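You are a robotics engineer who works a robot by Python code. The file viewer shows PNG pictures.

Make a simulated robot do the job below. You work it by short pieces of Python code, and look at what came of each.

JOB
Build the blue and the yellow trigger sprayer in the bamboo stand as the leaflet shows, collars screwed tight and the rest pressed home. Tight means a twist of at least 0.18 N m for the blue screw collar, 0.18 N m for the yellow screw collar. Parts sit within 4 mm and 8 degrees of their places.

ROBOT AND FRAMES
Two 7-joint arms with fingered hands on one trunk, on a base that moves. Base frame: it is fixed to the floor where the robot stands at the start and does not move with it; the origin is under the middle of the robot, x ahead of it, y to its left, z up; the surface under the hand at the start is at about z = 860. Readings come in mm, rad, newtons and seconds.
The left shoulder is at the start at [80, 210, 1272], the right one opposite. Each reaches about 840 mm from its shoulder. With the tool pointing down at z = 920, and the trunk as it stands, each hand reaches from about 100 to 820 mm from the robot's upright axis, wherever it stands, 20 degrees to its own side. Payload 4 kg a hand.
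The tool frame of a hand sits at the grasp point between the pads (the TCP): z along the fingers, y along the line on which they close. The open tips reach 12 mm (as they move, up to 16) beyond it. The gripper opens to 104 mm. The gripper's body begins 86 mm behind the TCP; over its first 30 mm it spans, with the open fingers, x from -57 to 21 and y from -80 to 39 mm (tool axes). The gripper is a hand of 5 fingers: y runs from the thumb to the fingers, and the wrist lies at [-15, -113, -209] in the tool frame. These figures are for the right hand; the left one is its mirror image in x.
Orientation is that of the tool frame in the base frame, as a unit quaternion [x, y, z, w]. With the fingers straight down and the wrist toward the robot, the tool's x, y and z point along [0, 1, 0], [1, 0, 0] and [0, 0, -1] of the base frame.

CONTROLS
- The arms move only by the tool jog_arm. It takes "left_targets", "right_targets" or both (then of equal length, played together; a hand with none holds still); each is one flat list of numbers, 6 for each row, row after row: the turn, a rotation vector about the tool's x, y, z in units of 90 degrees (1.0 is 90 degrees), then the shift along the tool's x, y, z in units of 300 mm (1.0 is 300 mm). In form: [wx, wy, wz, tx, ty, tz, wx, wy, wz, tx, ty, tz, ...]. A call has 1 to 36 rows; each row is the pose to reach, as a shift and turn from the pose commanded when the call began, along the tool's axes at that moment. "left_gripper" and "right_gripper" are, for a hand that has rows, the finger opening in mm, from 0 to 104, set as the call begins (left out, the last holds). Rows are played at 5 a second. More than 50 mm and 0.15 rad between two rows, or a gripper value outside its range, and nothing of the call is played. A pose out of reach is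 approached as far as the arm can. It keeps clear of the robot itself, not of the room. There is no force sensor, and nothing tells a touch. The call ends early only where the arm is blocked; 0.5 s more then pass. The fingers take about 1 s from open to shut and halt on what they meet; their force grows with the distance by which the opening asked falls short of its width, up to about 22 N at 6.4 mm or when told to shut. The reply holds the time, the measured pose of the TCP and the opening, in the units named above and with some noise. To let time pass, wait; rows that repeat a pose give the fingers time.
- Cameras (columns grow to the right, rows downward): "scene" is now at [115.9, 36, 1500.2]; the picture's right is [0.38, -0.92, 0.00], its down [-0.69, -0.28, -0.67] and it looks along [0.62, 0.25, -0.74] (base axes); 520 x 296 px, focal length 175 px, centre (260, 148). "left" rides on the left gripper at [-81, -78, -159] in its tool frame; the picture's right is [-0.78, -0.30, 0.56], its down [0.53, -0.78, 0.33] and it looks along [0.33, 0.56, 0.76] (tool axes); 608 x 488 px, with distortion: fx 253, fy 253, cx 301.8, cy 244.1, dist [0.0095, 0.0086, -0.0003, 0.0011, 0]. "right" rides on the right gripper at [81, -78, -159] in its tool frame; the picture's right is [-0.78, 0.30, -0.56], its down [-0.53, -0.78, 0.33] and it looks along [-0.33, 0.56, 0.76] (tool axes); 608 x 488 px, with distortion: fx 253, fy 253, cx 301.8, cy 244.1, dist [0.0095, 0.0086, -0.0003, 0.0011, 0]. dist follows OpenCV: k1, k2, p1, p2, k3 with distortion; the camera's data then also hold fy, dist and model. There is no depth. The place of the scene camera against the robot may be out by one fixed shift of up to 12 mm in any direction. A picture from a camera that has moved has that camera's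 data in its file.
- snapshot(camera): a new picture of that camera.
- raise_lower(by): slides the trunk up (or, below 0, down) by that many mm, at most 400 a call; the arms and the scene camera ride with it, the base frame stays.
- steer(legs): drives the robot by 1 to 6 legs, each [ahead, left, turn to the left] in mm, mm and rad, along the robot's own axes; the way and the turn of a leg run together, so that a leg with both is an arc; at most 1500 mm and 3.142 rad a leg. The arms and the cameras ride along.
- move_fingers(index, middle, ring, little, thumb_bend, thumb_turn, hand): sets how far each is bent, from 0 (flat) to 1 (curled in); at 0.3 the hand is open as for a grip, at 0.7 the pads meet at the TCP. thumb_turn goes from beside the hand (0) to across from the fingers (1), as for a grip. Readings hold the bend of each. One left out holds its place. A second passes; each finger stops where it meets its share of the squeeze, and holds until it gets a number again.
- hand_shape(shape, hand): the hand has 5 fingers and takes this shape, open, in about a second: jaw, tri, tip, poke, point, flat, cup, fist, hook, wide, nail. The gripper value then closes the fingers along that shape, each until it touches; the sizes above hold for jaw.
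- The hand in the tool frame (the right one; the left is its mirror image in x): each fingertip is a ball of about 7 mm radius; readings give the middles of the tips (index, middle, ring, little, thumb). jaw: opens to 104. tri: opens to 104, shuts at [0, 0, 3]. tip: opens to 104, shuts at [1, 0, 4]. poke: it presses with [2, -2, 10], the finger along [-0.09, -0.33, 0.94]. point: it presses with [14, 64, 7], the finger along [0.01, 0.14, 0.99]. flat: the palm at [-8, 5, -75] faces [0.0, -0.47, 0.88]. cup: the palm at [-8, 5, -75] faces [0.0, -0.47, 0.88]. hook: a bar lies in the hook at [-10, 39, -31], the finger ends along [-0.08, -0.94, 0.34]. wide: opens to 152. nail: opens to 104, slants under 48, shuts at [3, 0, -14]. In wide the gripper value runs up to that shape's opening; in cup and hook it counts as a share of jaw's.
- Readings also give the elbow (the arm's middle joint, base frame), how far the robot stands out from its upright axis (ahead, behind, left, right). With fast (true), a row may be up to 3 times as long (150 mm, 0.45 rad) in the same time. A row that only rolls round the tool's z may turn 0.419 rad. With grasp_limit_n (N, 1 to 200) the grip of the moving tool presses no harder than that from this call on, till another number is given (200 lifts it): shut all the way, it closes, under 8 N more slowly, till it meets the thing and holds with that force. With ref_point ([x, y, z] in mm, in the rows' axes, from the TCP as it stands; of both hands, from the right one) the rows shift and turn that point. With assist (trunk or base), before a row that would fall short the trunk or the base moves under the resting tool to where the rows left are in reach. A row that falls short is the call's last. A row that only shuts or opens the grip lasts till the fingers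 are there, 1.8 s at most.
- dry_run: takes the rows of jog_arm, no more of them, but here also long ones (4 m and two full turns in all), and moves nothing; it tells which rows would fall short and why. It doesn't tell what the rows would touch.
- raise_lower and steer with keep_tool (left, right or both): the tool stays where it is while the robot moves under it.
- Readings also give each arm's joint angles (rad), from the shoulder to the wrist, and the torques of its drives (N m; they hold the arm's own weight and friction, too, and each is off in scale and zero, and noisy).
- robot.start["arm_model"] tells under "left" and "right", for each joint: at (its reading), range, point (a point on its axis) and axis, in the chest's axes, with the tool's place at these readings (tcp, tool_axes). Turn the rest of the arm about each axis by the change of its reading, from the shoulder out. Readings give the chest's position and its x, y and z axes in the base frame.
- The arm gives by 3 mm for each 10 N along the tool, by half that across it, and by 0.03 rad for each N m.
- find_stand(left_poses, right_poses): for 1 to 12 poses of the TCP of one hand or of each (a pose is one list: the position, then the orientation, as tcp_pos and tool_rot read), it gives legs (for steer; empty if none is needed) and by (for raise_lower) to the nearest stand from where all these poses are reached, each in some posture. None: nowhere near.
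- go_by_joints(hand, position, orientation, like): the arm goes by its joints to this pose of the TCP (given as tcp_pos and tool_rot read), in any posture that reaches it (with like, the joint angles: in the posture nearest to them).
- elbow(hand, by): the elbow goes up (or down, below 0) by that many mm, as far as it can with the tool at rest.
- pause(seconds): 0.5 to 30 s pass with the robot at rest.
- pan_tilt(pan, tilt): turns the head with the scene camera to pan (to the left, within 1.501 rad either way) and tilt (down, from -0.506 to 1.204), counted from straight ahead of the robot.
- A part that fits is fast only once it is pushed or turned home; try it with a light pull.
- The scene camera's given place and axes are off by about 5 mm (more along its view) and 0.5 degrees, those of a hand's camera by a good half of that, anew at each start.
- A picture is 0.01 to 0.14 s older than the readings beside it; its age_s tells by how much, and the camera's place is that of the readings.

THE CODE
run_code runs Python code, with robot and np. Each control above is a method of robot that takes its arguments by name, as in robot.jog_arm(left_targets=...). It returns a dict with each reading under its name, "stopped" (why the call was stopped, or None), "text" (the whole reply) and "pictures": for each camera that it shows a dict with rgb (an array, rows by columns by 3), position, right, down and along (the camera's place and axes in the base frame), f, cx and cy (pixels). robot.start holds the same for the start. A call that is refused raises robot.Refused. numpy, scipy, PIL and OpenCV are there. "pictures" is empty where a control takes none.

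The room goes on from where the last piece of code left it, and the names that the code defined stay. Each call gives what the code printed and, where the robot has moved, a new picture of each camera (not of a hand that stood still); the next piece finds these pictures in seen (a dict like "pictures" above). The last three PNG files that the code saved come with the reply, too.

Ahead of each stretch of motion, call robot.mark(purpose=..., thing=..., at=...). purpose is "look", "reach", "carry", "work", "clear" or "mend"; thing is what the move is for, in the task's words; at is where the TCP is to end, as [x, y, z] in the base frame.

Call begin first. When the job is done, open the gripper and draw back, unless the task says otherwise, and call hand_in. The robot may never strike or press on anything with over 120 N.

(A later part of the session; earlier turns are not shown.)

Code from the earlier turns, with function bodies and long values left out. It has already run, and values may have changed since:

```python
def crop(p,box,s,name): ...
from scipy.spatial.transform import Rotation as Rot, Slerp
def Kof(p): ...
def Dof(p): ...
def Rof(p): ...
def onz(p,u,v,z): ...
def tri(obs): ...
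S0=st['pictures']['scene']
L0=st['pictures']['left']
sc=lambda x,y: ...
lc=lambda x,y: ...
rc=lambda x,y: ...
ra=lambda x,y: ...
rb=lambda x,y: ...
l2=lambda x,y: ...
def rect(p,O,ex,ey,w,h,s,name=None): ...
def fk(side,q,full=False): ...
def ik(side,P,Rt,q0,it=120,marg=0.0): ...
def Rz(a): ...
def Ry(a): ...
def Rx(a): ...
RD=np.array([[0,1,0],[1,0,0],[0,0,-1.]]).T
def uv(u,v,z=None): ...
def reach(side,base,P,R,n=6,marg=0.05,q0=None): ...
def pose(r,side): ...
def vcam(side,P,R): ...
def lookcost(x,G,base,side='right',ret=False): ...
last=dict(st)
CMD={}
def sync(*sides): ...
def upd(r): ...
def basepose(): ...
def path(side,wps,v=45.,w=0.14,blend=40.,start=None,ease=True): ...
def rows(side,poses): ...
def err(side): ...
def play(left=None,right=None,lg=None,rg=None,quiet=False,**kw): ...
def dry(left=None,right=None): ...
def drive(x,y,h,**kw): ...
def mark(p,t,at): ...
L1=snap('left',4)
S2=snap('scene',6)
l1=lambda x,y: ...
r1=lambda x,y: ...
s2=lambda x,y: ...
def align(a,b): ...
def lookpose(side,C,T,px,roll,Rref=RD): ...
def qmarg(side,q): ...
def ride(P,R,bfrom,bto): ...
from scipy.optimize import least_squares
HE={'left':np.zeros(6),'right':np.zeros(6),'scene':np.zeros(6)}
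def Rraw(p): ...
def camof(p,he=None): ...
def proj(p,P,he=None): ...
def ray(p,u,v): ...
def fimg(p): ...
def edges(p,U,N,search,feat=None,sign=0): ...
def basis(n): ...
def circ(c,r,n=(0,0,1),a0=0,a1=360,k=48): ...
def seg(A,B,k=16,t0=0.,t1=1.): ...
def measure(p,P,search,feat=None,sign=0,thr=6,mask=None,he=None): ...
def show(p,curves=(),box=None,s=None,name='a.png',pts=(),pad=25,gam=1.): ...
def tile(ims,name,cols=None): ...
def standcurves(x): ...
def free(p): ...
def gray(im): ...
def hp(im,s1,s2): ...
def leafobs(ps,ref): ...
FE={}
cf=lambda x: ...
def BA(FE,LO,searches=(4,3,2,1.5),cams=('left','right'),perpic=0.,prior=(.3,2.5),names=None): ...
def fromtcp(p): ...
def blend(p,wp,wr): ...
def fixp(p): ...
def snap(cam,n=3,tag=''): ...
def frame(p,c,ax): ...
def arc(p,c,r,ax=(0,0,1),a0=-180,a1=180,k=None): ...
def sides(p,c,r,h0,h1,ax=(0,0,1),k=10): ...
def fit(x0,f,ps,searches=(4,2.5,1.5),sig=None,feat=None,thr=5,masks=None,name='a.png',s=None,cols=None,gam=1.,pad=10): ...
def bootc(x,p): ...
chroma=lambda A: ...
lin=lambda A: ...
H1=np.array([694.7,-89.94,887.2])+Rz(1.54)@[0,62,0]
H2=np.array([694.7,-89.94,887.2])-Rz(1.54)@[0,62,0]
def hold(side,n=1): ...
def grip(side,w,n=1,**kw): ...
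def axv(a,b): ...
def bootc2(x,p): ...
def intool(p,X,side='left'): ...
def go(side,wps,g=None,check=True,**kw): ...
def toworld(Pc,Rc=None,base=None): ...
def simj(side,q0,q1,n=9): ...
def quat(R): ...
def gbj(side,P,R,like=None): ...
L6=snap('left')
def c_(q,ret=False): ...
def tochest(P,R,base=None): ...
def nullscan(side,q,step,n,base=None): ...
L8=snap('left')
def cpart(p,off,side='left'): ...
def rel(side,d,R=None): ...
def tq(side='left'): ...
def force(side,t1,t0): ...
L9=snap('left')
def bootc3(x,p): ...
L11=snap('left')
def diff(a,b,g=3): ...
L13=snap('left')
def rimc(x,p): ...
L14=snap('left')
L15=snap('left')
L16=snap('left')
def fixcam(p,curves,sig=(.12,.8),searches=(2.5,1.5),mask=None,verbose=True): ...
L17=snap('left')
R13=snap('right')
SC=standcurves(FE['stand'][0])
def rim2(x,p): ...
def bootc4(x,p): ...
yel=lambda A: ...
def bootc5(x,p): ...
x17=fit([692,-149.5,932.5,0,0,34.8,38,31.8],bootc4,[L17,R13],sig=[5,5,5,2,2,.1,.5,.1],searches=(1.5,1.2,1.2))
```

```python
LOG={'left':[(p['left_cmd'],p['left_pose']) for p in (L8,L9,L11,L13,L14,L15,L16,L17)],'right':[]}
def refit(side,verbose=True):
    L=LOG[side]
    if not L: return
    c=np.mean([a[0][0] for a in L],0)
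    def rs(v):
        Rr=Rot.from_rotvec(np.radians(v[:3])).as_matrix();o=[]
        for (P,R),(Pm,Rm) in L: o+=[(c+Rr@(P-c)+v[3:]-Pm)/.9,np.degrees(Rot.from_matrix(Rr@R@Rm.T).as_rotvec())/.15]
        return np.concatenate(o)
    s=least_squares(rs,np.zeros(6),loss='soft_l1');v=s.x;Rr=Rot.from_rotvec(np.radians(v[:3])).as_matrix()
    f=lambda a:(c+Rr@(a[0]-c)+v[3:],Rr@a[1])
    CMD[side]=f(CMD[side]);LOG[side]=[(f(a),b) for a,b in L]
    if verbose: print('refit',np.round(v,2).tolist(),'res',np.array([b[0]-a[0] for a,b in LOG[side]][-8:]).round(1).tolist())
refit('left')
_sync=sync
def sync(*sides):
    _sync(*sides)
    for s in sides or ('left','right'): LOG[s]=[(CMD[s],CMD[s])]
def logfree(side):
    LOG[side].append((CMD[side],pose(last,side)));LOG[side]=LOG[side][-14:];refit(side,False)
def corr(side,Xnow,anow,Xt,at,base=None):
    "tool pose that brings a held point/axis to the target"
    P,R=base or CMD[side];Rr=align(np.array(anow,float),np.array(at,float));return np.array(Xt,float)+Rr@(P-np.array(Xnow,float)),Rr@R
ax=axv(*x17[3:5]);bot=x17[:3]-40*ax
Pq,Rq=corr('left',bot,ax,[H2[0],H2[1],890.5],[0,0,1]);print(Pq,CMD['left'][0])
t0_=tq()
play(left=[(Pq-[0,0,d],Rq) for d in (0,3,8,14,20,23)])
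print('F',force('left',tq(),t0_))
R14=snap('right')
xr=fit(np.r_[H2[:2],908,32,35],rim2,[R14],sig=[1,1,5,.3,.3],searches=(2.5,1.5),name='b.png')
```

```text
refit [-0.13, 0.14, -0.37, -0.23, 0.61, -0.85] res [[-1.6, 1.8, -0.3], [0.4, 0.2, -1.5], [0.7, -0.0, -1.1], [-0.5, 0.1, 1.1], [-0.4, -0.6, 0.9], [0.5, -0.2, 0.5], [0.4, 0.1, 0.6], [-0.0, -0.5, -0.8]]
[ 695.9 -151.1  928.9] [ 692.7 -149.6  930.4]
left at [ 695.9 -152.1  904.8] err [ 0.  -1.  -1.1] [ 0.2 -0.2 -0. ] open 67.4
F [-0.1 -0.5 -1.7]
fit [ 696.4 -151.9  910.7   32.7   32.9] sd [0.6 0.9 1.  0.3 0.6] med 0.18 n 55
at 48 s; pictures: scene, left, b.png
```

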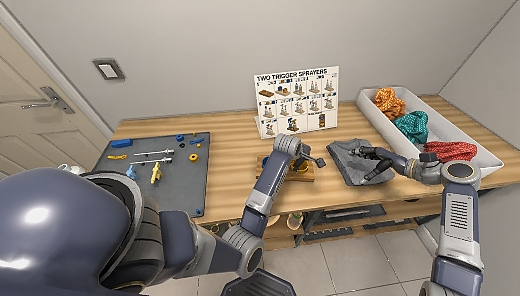

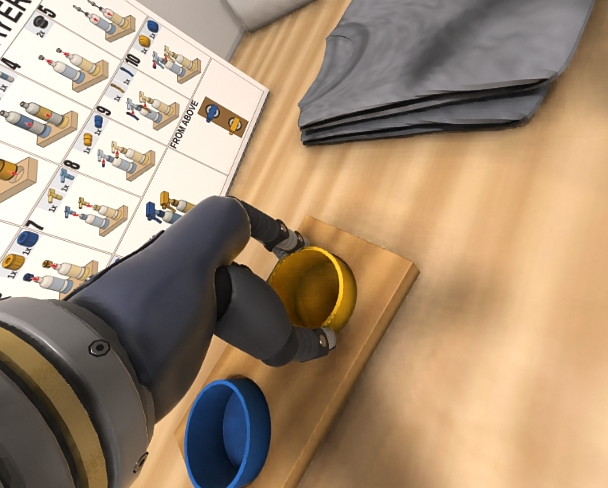

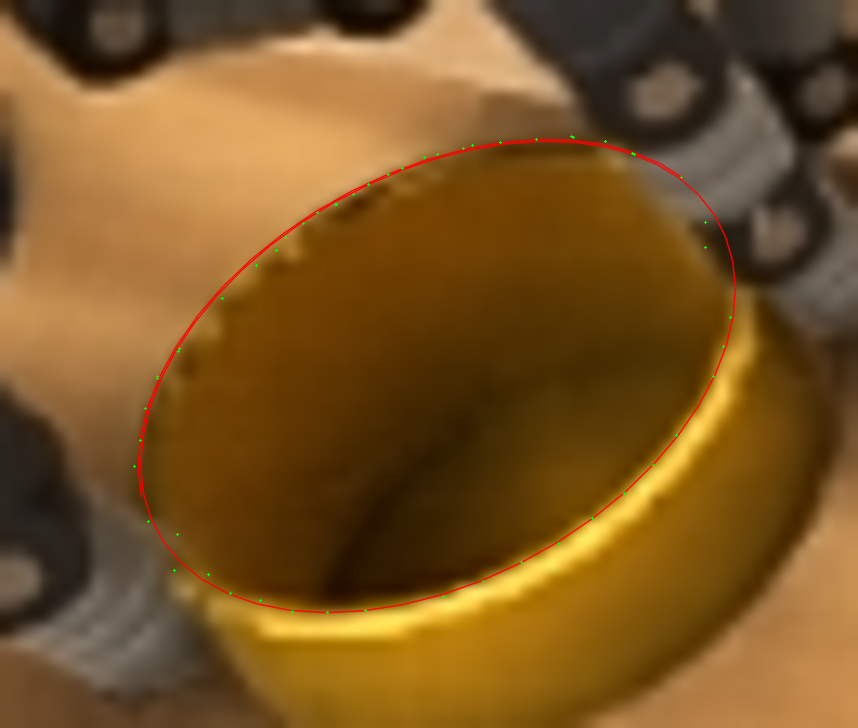

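```python
mark('work','yellow boot',Pq-[0,0,26])
play(left=[(Pq-[0,0,d],Rq) for d in (28,33,38,41)])
print('F',force('left',tq(),t0_),last['left_fingertips'])
R15=snap('right')
play(left=[(Pq-[0,0,d],Rq) for d in (33,26,22)])
print('F',force('left',tq(),t0_),last['left_fingertips'])
R16=snap('right')
tile([show(p,box=(160,195,280,310),s=5,name=None) for p in (R15,diff(R14,R15),R16,diff(R15,R16))],'a.png',2)
```

```text
left at [ 697.1 -153.5  903. ] err [ 1.2 -2.4 15.1] [-0.5 -1.   0. ] open 68.3
F [  7.3  -7.2 -32.5] [[-7.8, 41.1, 7.0], [9.5, 38.1, 4.3], [24.9, -5.0, -65.8], [36.4, -4.6, -70.8], [0.0, -37.8, 2.2]]
left at [ 695.9 -151.9  905.6] err [ 0.  -0.8 -1.3] [-0.  -0.2  0. ] open 68.0
F [-3.   1.9  0.3] [[-8.1, 40.7, 7.2], [9.5, 38.1, 4.3], [24.9, -5.0, -65.8], [36.4, -4.6, -70.8], [0.0, -37.8, 2.2]]
at 50 s; pictures: scene, a.png
```

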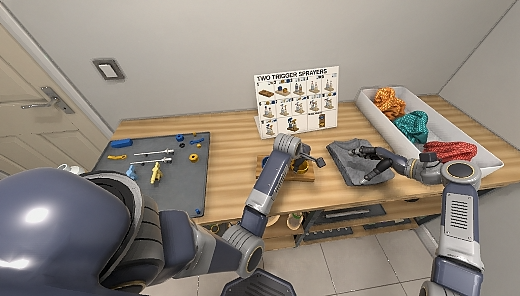

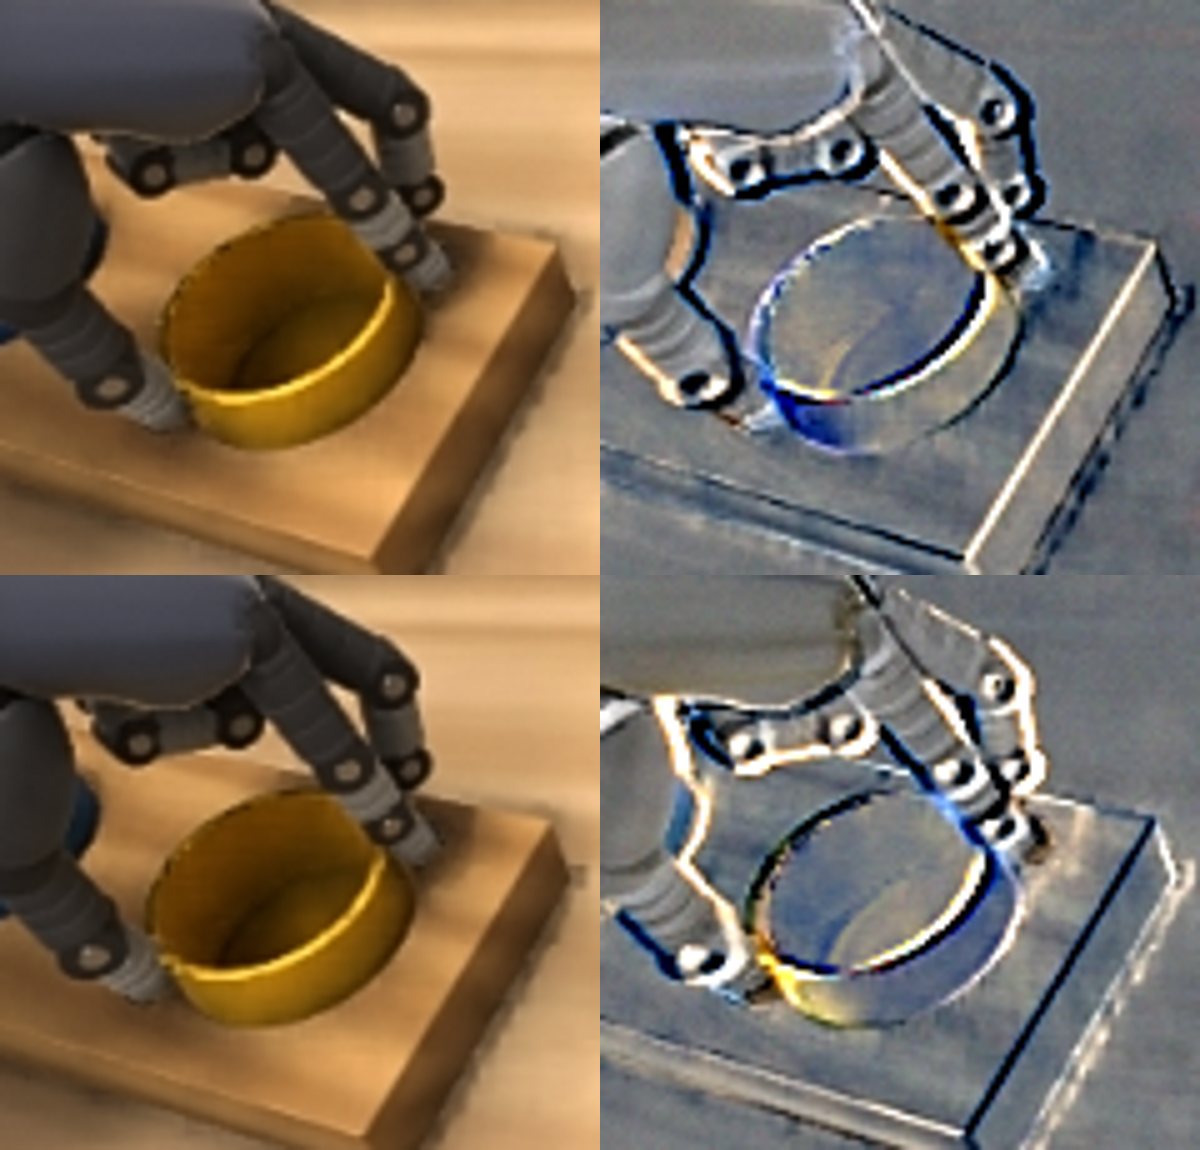

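```python
play(left=[(Pq-[0,0,25],Rq)])
mark('clear','yellow boot',CMD['left'][0]+[0,0,80])
grip('left',90)
r=upd(robot.raise_lower(by=80.,keep_tool='right'));sync();print(basepose(),last['left_tcp_pos'],last['right_tcp_pos'],last['left_joint angles'])
mark('reach','blue bottle',(452,565,1012))
pp=path('left',[((620,150,1060),Rz(0)@RD),((490,430,1085),Rz(40)@RD),((455,555,1075),Rz(50)@RD)])
dry(left=pp)
```

```text
left at [ 695.2 -151.1  905.8] err [-0.7 -0.   1.9] [ 0.1 -0.3  0.1] open 68.0
left at [ 696.3 -152.2  904.5] err [ 0.4 -1.1  0.6] [-0.  -0.3  0. ] open 93.7
tips [[-7.5, 54.4, 4.1], [9.4, 51.9, 3.9], [24.1, -8.8, -56.6], [37.5, -8.3, -63.4], [-0.1, -53.0, 2.8]]
(142.4, -23.9, np.float64(-16.443888720254627), 1349.5) [695.5, -152.9, 983.0] [638.6, -327.6, 996.3] [-0.735, 0.534, 0.609, 1.436, -0.192, -1.218, -0.131]
every row is in reach
left fingertips at the last pose, as now bent (base frame): [[494.0, 591.0, 1071.0], [481.0, 602.0, 1071.0], [431.0, 567.0, 1130.0], [422.0, 573.0, 1137.0], [421.0, 516.0, 1072.0]]
at 54 s; pictures: scene, left
```

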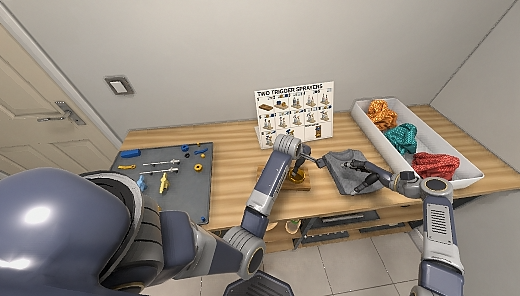

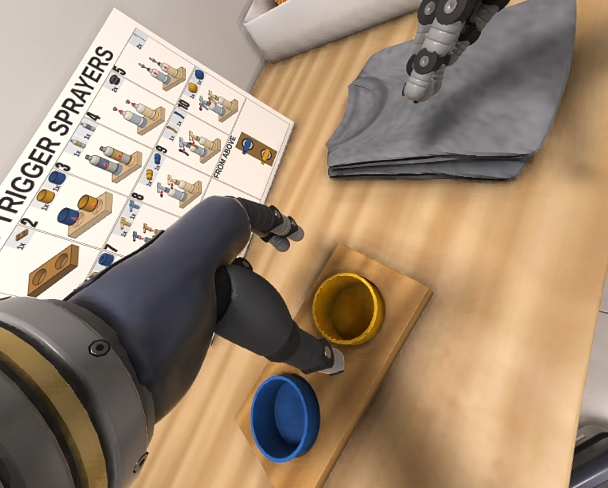

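```python
L18=snap('left');R17=snap('right')
S0['cam']='scene'
kn={'ycol':FE['ycol'][0][:3],'bcol':FE['bcol'][0][:3],'g1':FE['g1'][0][:3],'H1':H1,'H2':H2,'yboot':np.array([572.3,338.9,906])}
ob=[(S2,kn['ycol'],s2(598,264)),(S2,kn['bcol'],s2(575,153)),(S2,kn['g1'],s2(571,197)),(S2,H1,s2(940,458)),(S2,H2,s2(1104,538)),(S2,kn['yboot'],s2(486,333)),
    (S0,kn['ycol'],sc(493,318)),(S0,kn['bcol'],sc(454,244)),(S0,H1,sc(764,402)),(S0,H2,sc(878,433)),(S0,kn['yboot'],sc(428,374))]
s=least_squares(lambda v:np.concatenate([proj(p,X,{'scene':v})[0]-u for p,X,u in ob]+[v/np.array([.5,.5,.5,10,10,10])*.3]),np.zeros(6));HE['scene']=s.x;print(s.x,abs(s.fun).max())
print('blue neck',tri([(S2,*s2(150,221)),(S0,*sc(160,326))]),'yellow',tri([(S2,*s2(152,128)),(S0,*sc(133,256))]))
for z in (1010,1020,1030): print(z,onz(S2,*s2(150,221),z),onz(S0,*sc(160,326),z),onz(S0,*sc(133,256),z))
def botc(x,p):
    c=np.array([x[0],x[1],866.]);return [arc(p,c+[0,0,3],x[2],a0=-60,a1=60)]+sides(p,c,x[2],5,50)
xbb=fit([449,560,31],botc,[L0,L1,L14],sig=[10,10,1],name='a.png')
```

```text
[-0.4  0.1  0.2 -0.3 13.1 -4.4] 0.4064197126505462
blue neck (array([ 447.5,  565.9, 1012. ]), [0.3, 0.3]) yellow (array([ 520.9,  662.9, 1016.9]), [2.1, 2.1])
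1010 [ 448.6  568.9 1010. ] [ 448.7  567.7 1010. ] [ 528.7  675.4 1010. ]
1020 [ 444.3  556.8 1020. ] [ 441.6  556.6 1020. ] [ 520.   662.2 1020. ]
1030 [ 440.   544.7 1030. ] [ 434.5  545.6 1030. ] [ 511.2  648.9 1030. ]
fit [445.5 561.8  31.5] sd [0.5 0.6 0.5] med 0.19 n 62
at 54 s; pictures: a.png
```

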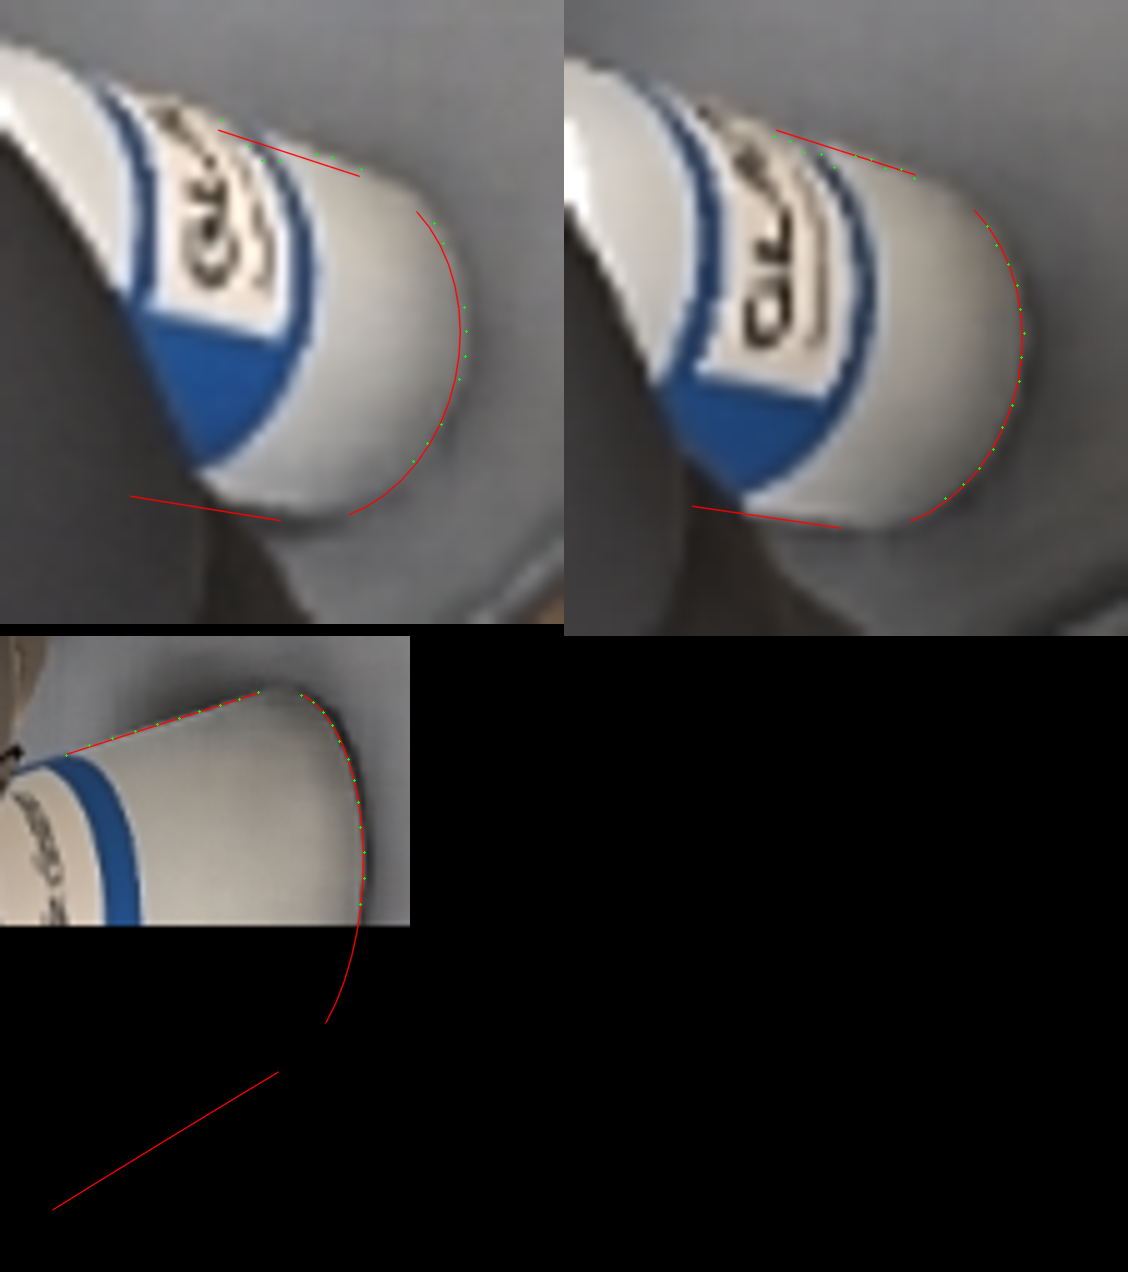

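```python
logfree('left')
mark('reach','blue bottle',(445.5,561.8,1010))
go('left',[((620,150,1060),Rz(0)@RD),((490,430,1085),Rz(40)@RD),((445.5,561.8,1070),Rz(55)@RD),((445.5,561.8,1052),None,20)],g=56,blend=30)
logfree('left')
L19=snap('left');print(last['left_joint angles'],last['left_fingertips'],last['left_elbow'])
show(L19,[circ((445.5,561.8,1016),14),circ((523,667,1016),14)],box=(200,150,480,400),s=4);
```

```text
left at [ 446.1  562.2 1051.1] err [ 0.6  0.4 -0.9] [-0.1  0.   0.1] open 55.4
[0.812, 0.695, 1.089, 1.766, -0.202, -1.578, -0.757] [[-9.1, 35.7, 4.5], [9.2, 35.3, 4.4], [24.9, -6.9, -55.3], [36.7, -7.1, -60.9], [0.3, -35.6, 2.7]] [447.4, 227.2, 1112.6]
a.png box (200, 150, 480, 400) scale 4
at 58 s; pictures: scene, left, a.png
```

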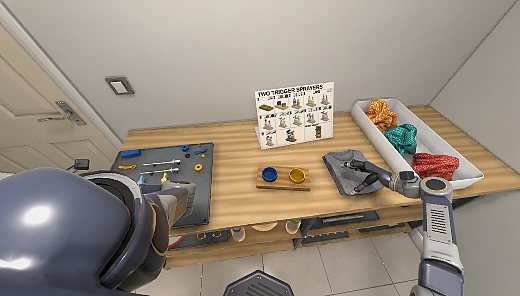

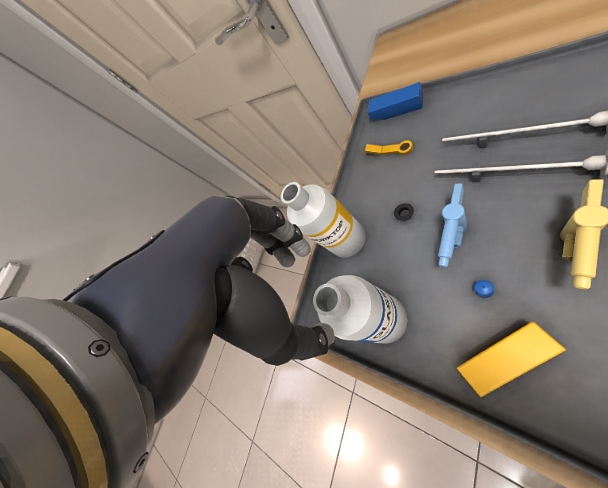

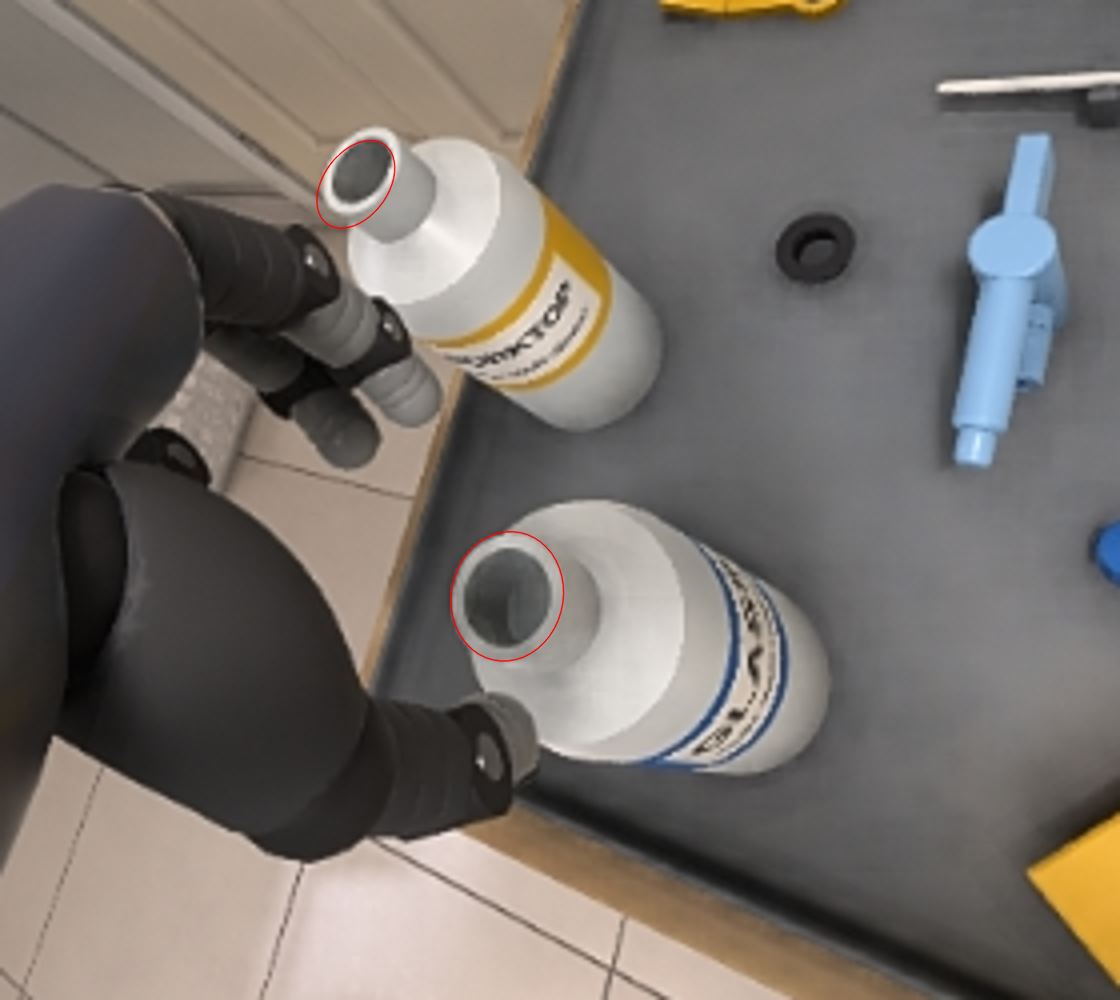

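```python
np.set_printoptions(precision=2)
def botf(x,p):
    c=np.array(x[:3]);ri,ro,R=x[3:6];b=np.array([c[0],c[1],866.]);return [arc(p,c,ri),arc(p,c,ro,a0=120,a1=240),arc(p,b+[0,0,3],R,a0=-60,a1=60)]+sides(p,b,R,8,100)
xb1=fit([445.5,561.8,1016,10.5,14,31],botf,[L19],sig=[1,1,3,1,1,1],searches=(2,1.5),name='a.png')
xb2=fit([527,665,1016,xb1[3],xb1[4],xb1[5]],botf,[L19,L6],sig=[5,5,1,.2,.2,.2],searches=(3,2,1.5),name='b.png')
np.set_printoptions(precision=1)
Pg=np.array([xb1[0],xb1[1],xb1[2]-5.5])
go('left',[(Pg,None,15)],g=44)
logfree('left');print(last['left_fingertips'])
grip('left',0)
L20=snap('left')
show(L20,[circ(xb1[:3],14)],box=(220,200,400,370),s=5,name='c.png');
```

```text
fit [ 445.24  561.2  1016.31   10.69   13.89   31.55] sd [0.26 1.1  1.93 0.15 0.27 0.5 ] med 0.11 n 88
fit [ 525.98  662.95 1020.05   10.41   10.43   31.09] sd [0.23 0.67 0.63 0.17 0.36 0.34] med 0.13 n 116
left at [ 445.   562.  1011.6] err [-0.2  0.8  0.8] [-0.   0.1  0.1] open 43.8
[[-9.3, 28.3, 3.6], [8.5, 28.8, 3.9], [24.9, -6.9, -55.3], [36.2, -9.2, -62.3], [0.6, -30.3, 2.9]]
left at [ 445.1  562.  1011.8] err [-0.   0.6  0.7] [-0.   0.1  0.1] open 19.1
tips [[-8.9, 17.7, 4.2], [8.8, 14.3, 4.2], [25.2, -7.3, -57.7], [36.7, -7.9, -63.1], [-1.5, -17.6, 3.3]]
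c.png box (220, 200, 400, 370) scale 5
at 61 s; pictures: scene, left, a.png, b.png, c.png
```

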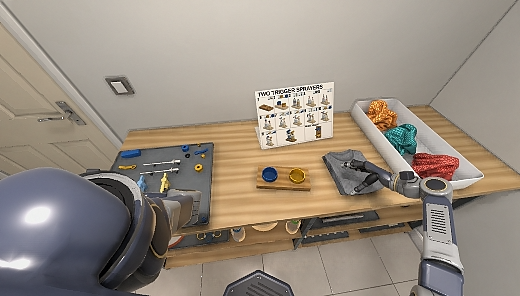

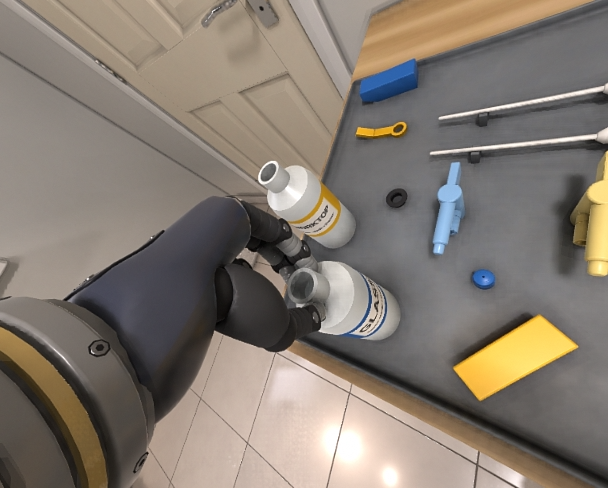

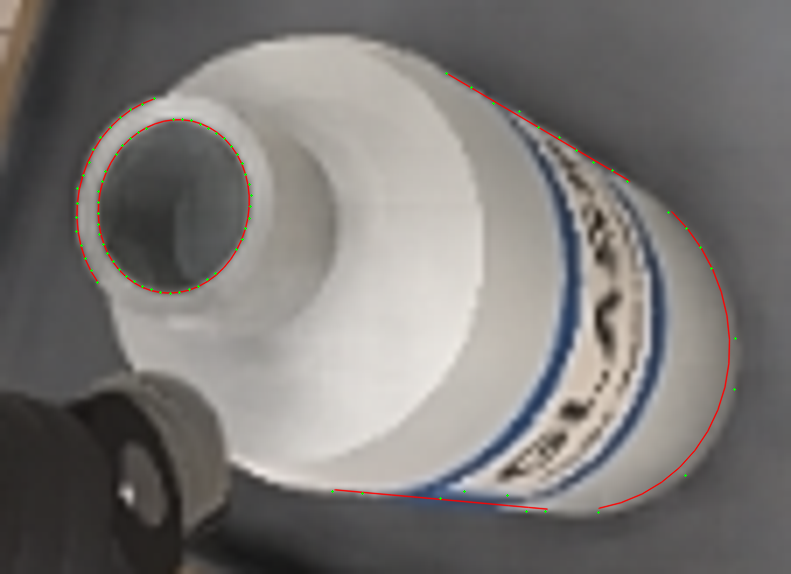

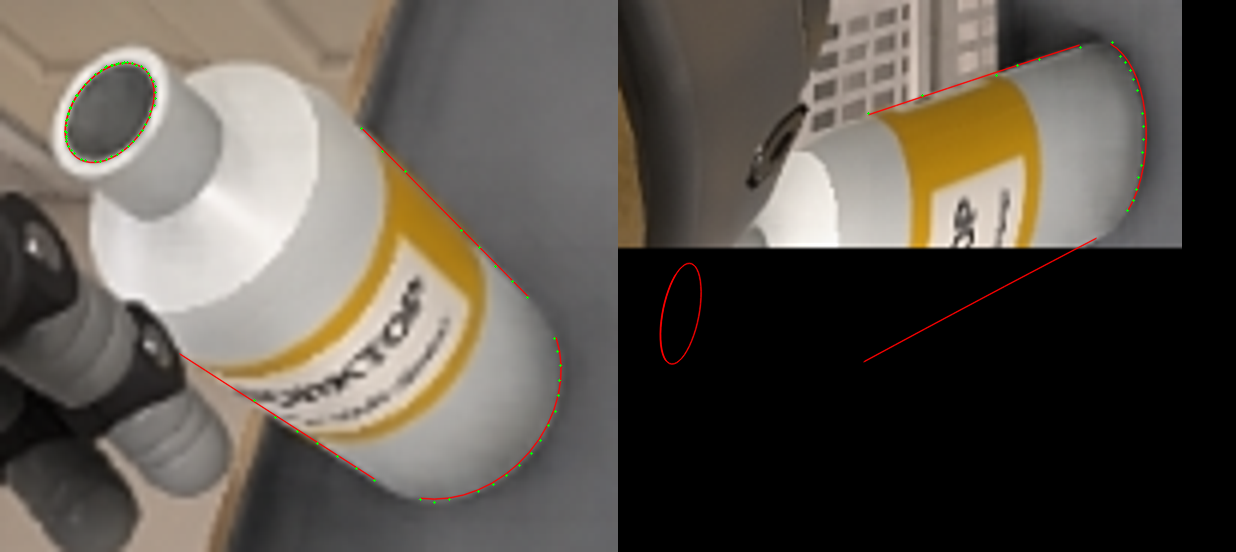

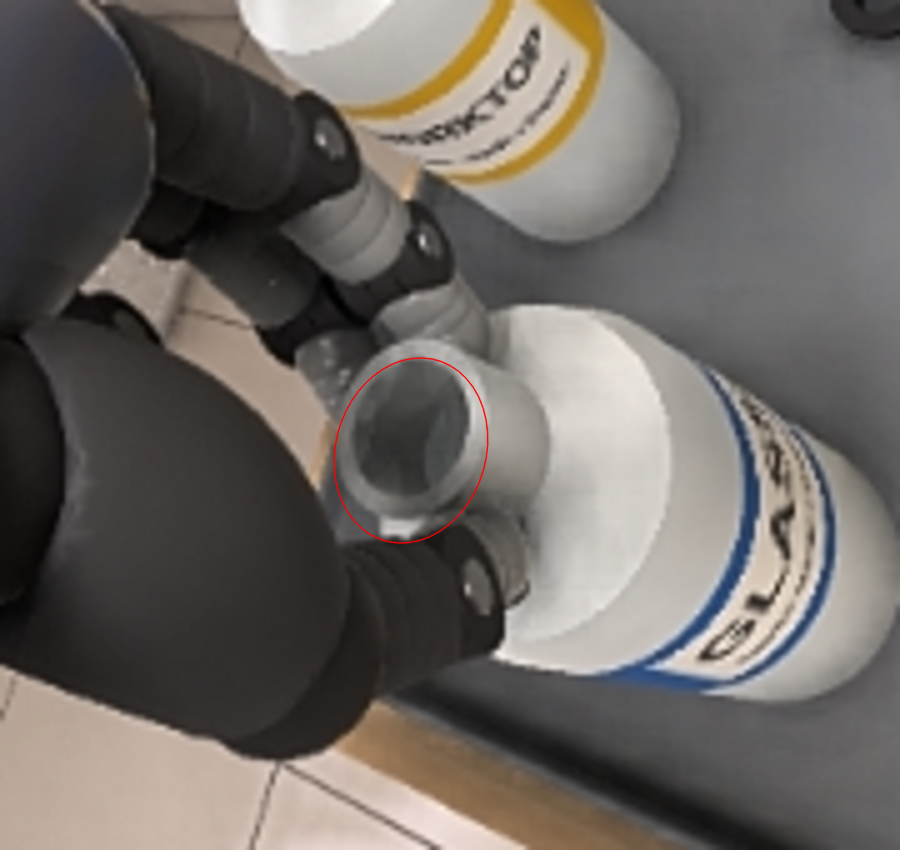

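```python
Rt=Rz(-40)@RD;T=np.array([H1[0],H1[1],908+10+146.])
mark('carry','blue bottle',T-[0,0,47])
go('left',[(CMD['left'][0]+[0,0,70],None,25),((520,400,1115),Rz(30)@RD),((T[0]-10,T[1]+40,1100),Rt),(T+[0,0,15],None,30),(T,None,12)],blend=30,v=42)
logfree('left')
L21=snap('left');R18=snap('right');print(last['left_joint angles'],last['left_fingertips'])
def botg(x,p):
    c=np.array(x[:3]);ax=axv(x[3],x[4]);ri,R,H=x[5:8];b=c-ax*H
    o=[arc(p,b+ax*3,R,ax,-55,55)]+sides(p,b,R,8,42,ax)+sides(p,b,R,50,108,ax)
    return o+([arc(p,c,ri,ax)] if p['cam']=='left' else [])
x0_=np.r_[cpart(L21,np.array([0,1,-4.5])),0,0,10.6,31.2,150]
tile([show(p,botg(x0_,p),s=5,name=None) for p in (L21,R18)],'a.png')
```

```text
left at [ 694.2  -28.  1064.4] err [ 1.2 -0.   0.4] [0.1 0.2 0.1] open 15.5
[-0.576, 0.618, 0.792, 1.738, -0.058, -1.648, -0.661] [[-10.1, 16.4, 4.5], [9.2, 12.4, 4.5], [25.3, -5.4, -65.9], [37.6, -5.6, -70.3], [-0.3, -17.8, 1.9]]
at 65 s; pictures: scene, left, a.png
```

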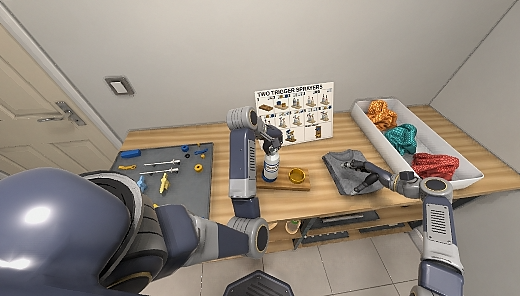

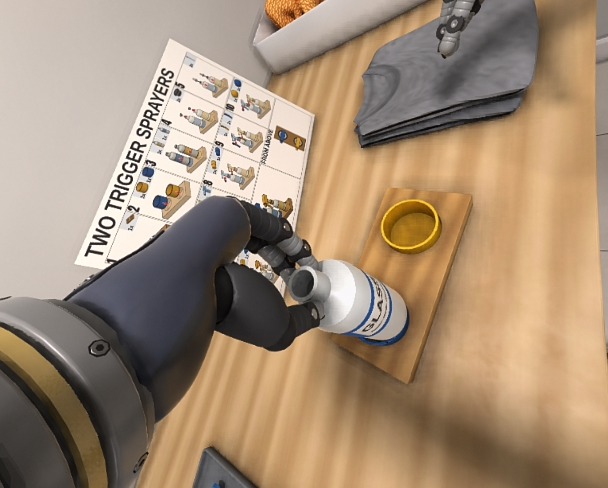

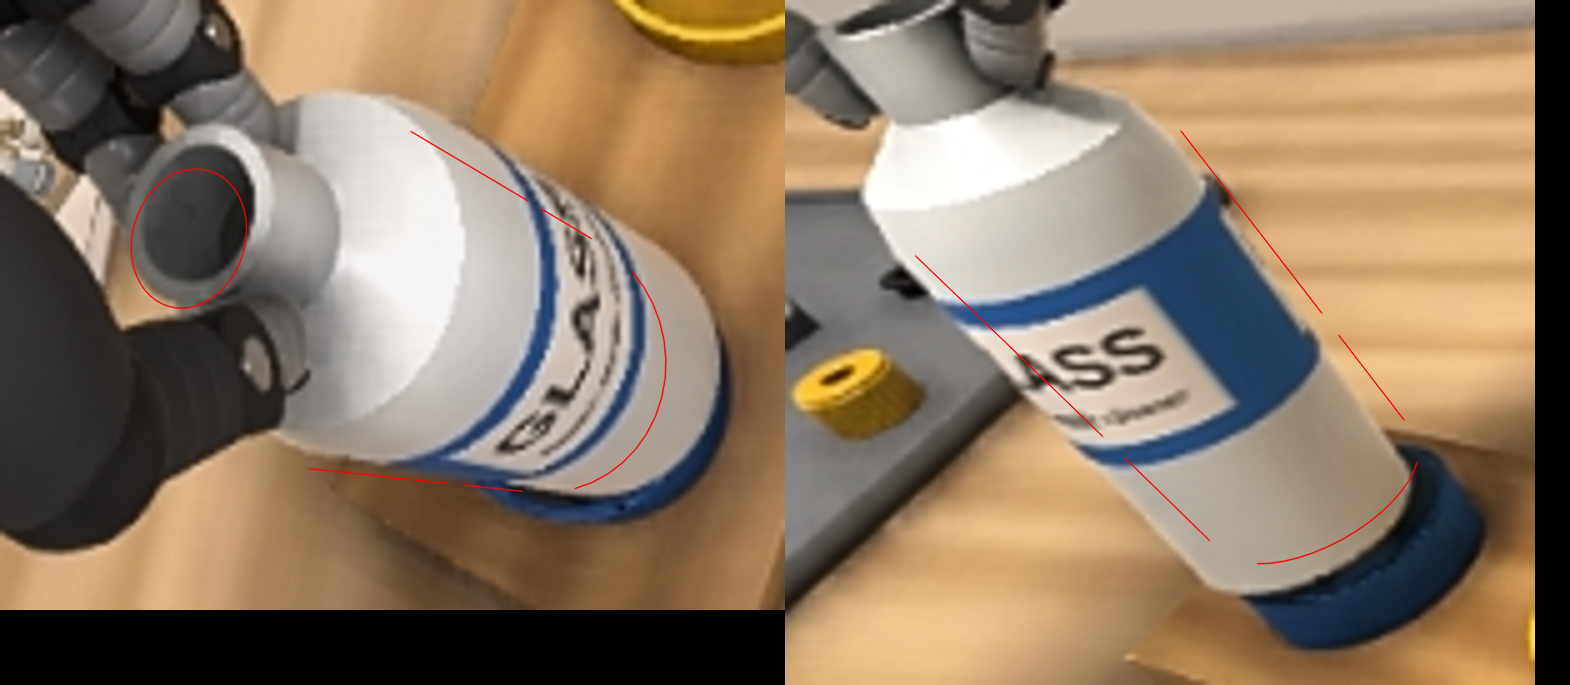

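```python
fixcam(L21,SC[2:]);fixcam(R18,SC[2:])
x21=fit(x0_+[0,-3,0,0,3,0,0,0],botg,[L21,R18],sig=[5,5,1.5,5,5,.1,.1,.3],searches=(12,8,5,3),feat=lin,name=None)
x21=fit(x21,botg,[L21,R18],sig=[5,5,1.5,5,5,.1,.2,1],searches=(3,2,1.5))
ax=axv(*x21[3:5]);bot=x21[:3]-150*ax;print(intool(L21,x21[:3]),bot,H1)
```

```text
fixcam 41 shift [-0.15, 0.01, -0.73] rot [-0.01, 0.03, 0.03] med 0.14 80
fixcam 42 shift [-0.41, -0.21, 0.18] rot [-0.02, -0.01, -0.01] med 0.07 80
fit [ 690.4  -33.  1065.1    2.3    0.1   10.6   31.1  150. ] sd [0.9 0.5 0.5 0.4 0.3 0.1 0.1 0.3] med 0.3 n 83
fit [ 692.5  -32.5 1066.8    3.3    0.3   10.6   31.1  150.6] sd [0.6 0.4 0.9 0.3 0.2 0.2 0.1 1. ] med 0.16 n 119
[-4.5  1.6 -2.4] [683.8 -33.4 917. ] [693.  -28.  887.2]
at 65 s; pictures: a.png
```

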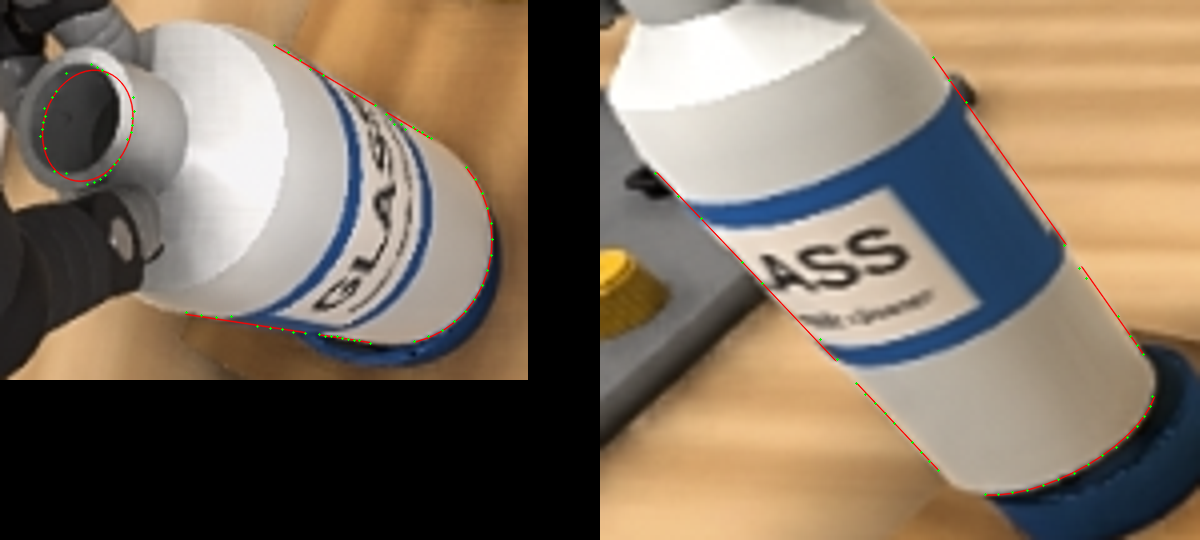

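```python
lum=lambda A:A.mean(-1)
class Cv(np.ndarray): pass
def cv_(P,feat=None,sign=0,cen=None,thr=None):
    P=np.asarray(P).view(Cv);P.o=(feat,sign,cen,thr);return P
def measure(p,P,search,feat=None,sign=0,thr=6,mask=None,he=None):
    cen=None
    if hasattr(P,'o'):
        f_,sign,cen,t_=P.o;feat=f_ or feat;thr=t_ or thr
    P=np.asarray(P)
    U=proj(p,P,he);T=np.gradient(U,axis=0);T/=np.linalg.norm(T,axis=1)[:,None]+1e-9;N=np.c_[T[:,1],-T[:,0]]
    if cen is not None: N*=np.sign(np.sum((U-proj(p,cen,he))*N))
    off,g=edges(p,U,N,search,feat,sign);ok=g>thr
    if mask is not None: ok&=mask(U)
    return U+off[:,None]*N,N,ok
def botg(x,p):
    c=np.array(x[:3]);ax=axv(x[3],x[4]);ri,R,H=x[5:8];b=c-ax*H
    o=[arc(p,b+ax*3,R,ax,-55,55)]+sides(p,b,R,8,42,ax)+sides(p,b,R,50,108,ax)
    return o+([cv_(arc(p,c,ri,ax),lum,1,c)] if p['cam']=='left' else [cv_(arc(p,c,ri,ax,-70,70),lum,1,c)])
x21=fit(x21+[1,1,2,0,0,0,0,0],botg,[L21,R18],sig=[5,5,3,5,5,.1,.2,1],searches=(4,3,2,1.5),masks=[None,None])
ax=axv(*x21[3:5]);bot=x21[:3]-150*ax;print(intool(L21,x21[:3]),bot,H1)
```

```text
fit [ 692.2  -32.8 1071.9    3.1    0.1   10.5   31.1  155.7] sd [0.2 0.1 0.2 0.1 0.1 0.1 0.1 0.5] med 0.11 n 166
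[-5.   1.6 -7.5] [684.1 -33.2 922.1] [693.  -28.  887.2]
at 65 s; pictures: a.png
```

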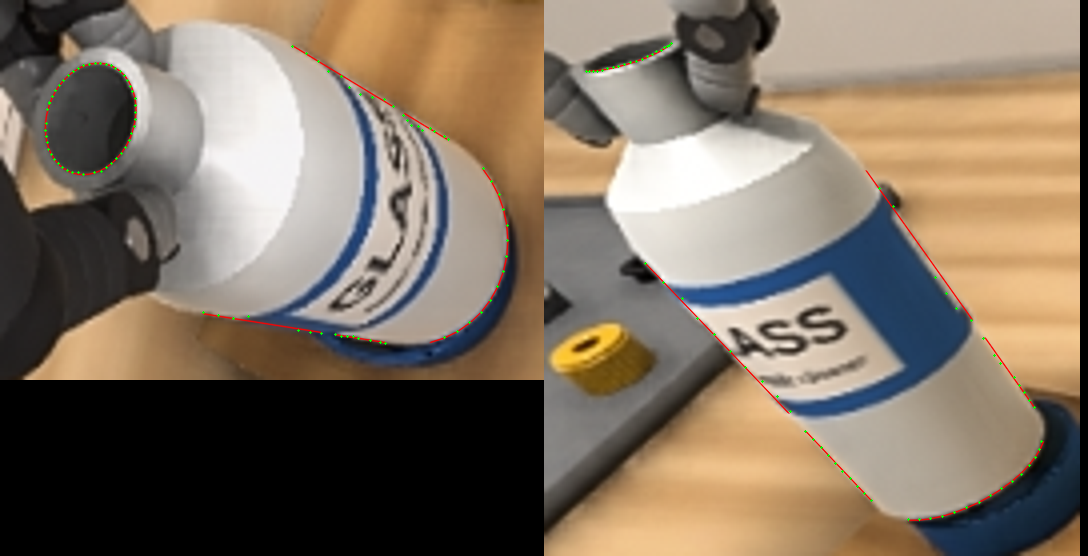

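```python
fixcam(L18,SC[2:]);fixcam(R17,SC[2:])
def rim3(x,p):
    c=np.array(x[:3]);return [cv_(arc(p,c,x[3],a0=-110,a1=110),lum,1,c),arc(p,c,x[4],a0=100,a1=260)]
B1=fit(np.r_[H1[:2],908,31.8,34.8],rim3,[L18,R17],sig=[2,2,2,.2,.2],searches=(2,1.5),name=None)[:3]
B2=fit(np.r_[H2[:2],908,31.8,34.8],rim3,[L18,R17,L21,R18],sig=[2,2,2,.2,.2],searches=(2,1.5),name=None)[:3]
ax=axv(*x21[3:5]);bot=x21[:3]-155*ax
Pq,Rq=corr('left',bot,ax,[B1[0],B1[1],912.5],[0,0,1]);print(Pq)
go('left',[(Pq,Rq)],v=4,ease=False)
logfree('left')
L22=snap('left');R19=snap('right');fixcam(L22,SC[2:]);fixcam(R19,SC[2:])
x22=fit(np.r_[B1[:2],912.5+155,0,0,x21[5:]],botg,[L22,R19],sig=[5,5,3,5,5,.1,.1,.2],searches=(3,2,1.5),masks=[None,None])
ax=axv(*x22[3:5]);bot=x22[:3]-155*ax;print(intool(L22,x22[:3]),bot,B1,last['left_fingertips'])
```

```text
fixcam 37 shift [-0.5, 0.64, -1.41] rot [-0.04, 0.08, -0.09] med 0.1 76
fixcam 38 shift [-0.31, -0.27, -0.15] rot [-0.15, -0.06, 0.01] med 0.08 87
fit [692.9 -27.8 908.1  31.7  34.8] sd [0.3 0.5 0.6 0.2 0.2] med 0.12 n 83
fit [ 695.9 -151.3  907.5   31.8   34.7] sd [0.2 0.2 0.3 0.1 0.2] med 0.11 n 174
[ 694.4  -22.9 1059.8]
left at [ 694.8  -22.1 1061.1] err [0.4 0.8 1.3] [-0.1  0.2  0. ] open 15.5
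fixcam 43 shift [0.4, -0.22, -1.04] rot [-0.01, 0.04, 0.01] med 0.12 82
fixcam 44 shift [-0.34, -0.08, 0.05] rot [-0.02, -0.01, -0.02] med 0.08 72
fit [ 693.2  -27.1 1067.8    0.3    0.2   10.5   31.   155.6] sd [0.2 0.1 0.2 0.1 0.1 0.1 0.2 0.2] med 0.08 n 148
[-4.6  2.2 -6.8] [692.3 -27.7 912.8] [692.9 -27.8 908.1] [[-10.1, 16.4, 4.5], [9.2, 12.4, 4.5], [25.3, -5.4, -65.9], [37.6, -5.6, -70.3], [-0.3, -17.8, 1.9]]
at 66 s; pictures: scene, left, a.png
```

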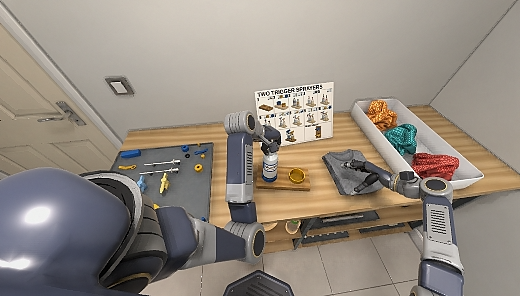

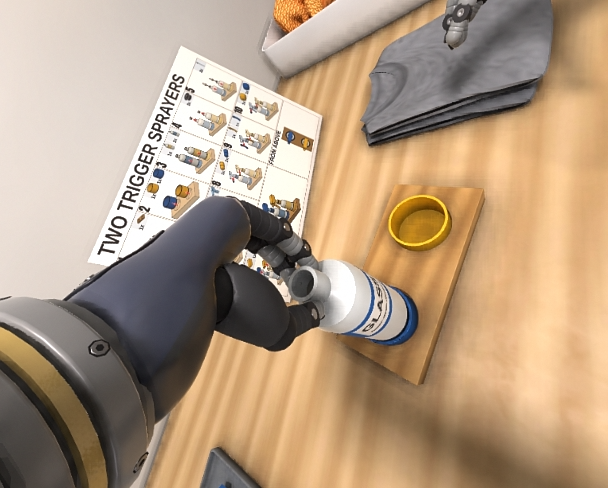

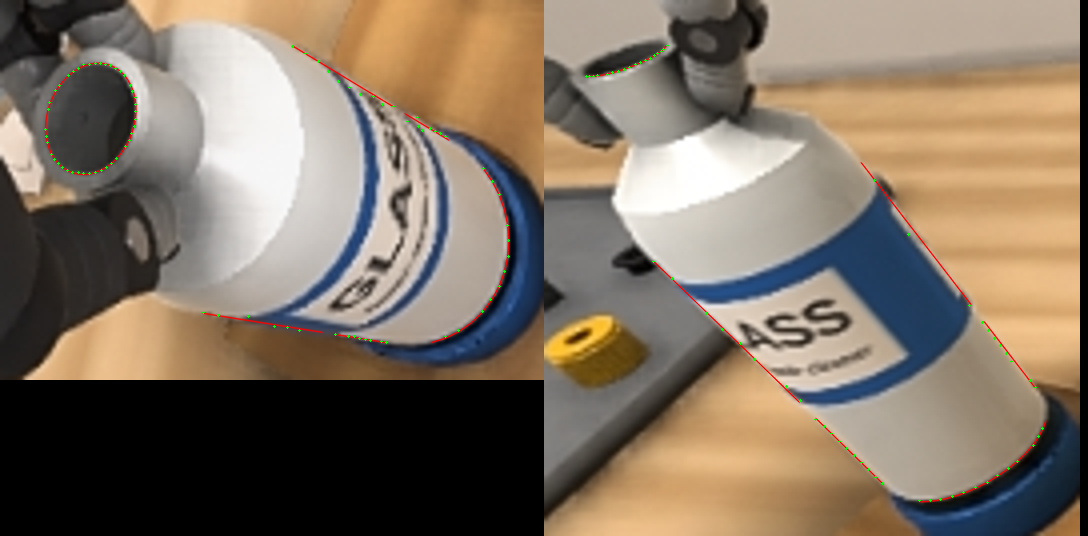

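```python
Pq,Rq=rel('left',(.4,-.2,0));t0_=tq()
play(left=[(Pq-[0,0,d],Rq) for d in (3,7,13,22,31,38,41)])
print('F',force('left',tq(),t0_))
def topz(ps,x):
    return fit(x,lambda x,p:[cv_(arc(p,x[:3],10.5,(0,0,1),*((-180,180) if p['cam']=='left' else (-70,70))),lum,1,x[:3])],ps,sig=[3,3,5],searches=(4,2,1.5),masks=[None]*len(ps),name=None)
L23=snap('left');R20=snap('right');fixcam(R20,SC[2:])
n1=topz([L23,R20],cpart(L23,intool(L22,x22[:3])))
if abs(err('left')[0][2])<4:
    mark('work','blue bottle',Pq-[0,0,44])
    play(left=[(Pq-[0,0,d],Rq) for d in (44,47,50,52)])
    print('F',force('left',tq(),t0_),last['left_fingertips'])
    L24=snap('left');R21=snap('right');fixcam(R21,SC[2:])
    n1=topz([L24,R21],n1-[0,0,1])
    tile([show(p,box=(20,90,220,290),s=4,name=None) for p in (R21,diff(R20,R21))],'a.png',2)
```

```text
left at [ 693.8  -22.4 1019.9] err [-1.1  0.5  1. ] [0.1 0.1 0. ] open 15.4
F [-1.7  1.7  0.6]
fixcam 46 shift [-0.48, -0.26, 0.36] rot [-0.01, -0.01, -0.03] med 0.1 84
fit [ 691.7  -27.3 1027.4] sd [0.2 0.1 0.2] med 0.07 n 65
left at [ 695.6  -23.3 1015.8] err [ 0.7 -0.4  7.9] [-0.4 -0.5  0.2] open 16.1
F [  1.9  -0.3 -17.8] [[-9.8, 15.7, 4.5], [8.2, 11.7, 3.4], [25.3, -5.4, -65.9], [37.6, -5.6, -70.3], [-0.4, -17.0, 2.8]]
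fixcam 48 shift [0.07, -0.71, -0.22] rot [-0.05, 0.05, -0.06] med 0.09 79
fit [ 692.3  -28.4 1025.9] sd [0.3 0.1 0.3] med 0.11 n 61
at 69 s; pictures: scene, left, a.png
```

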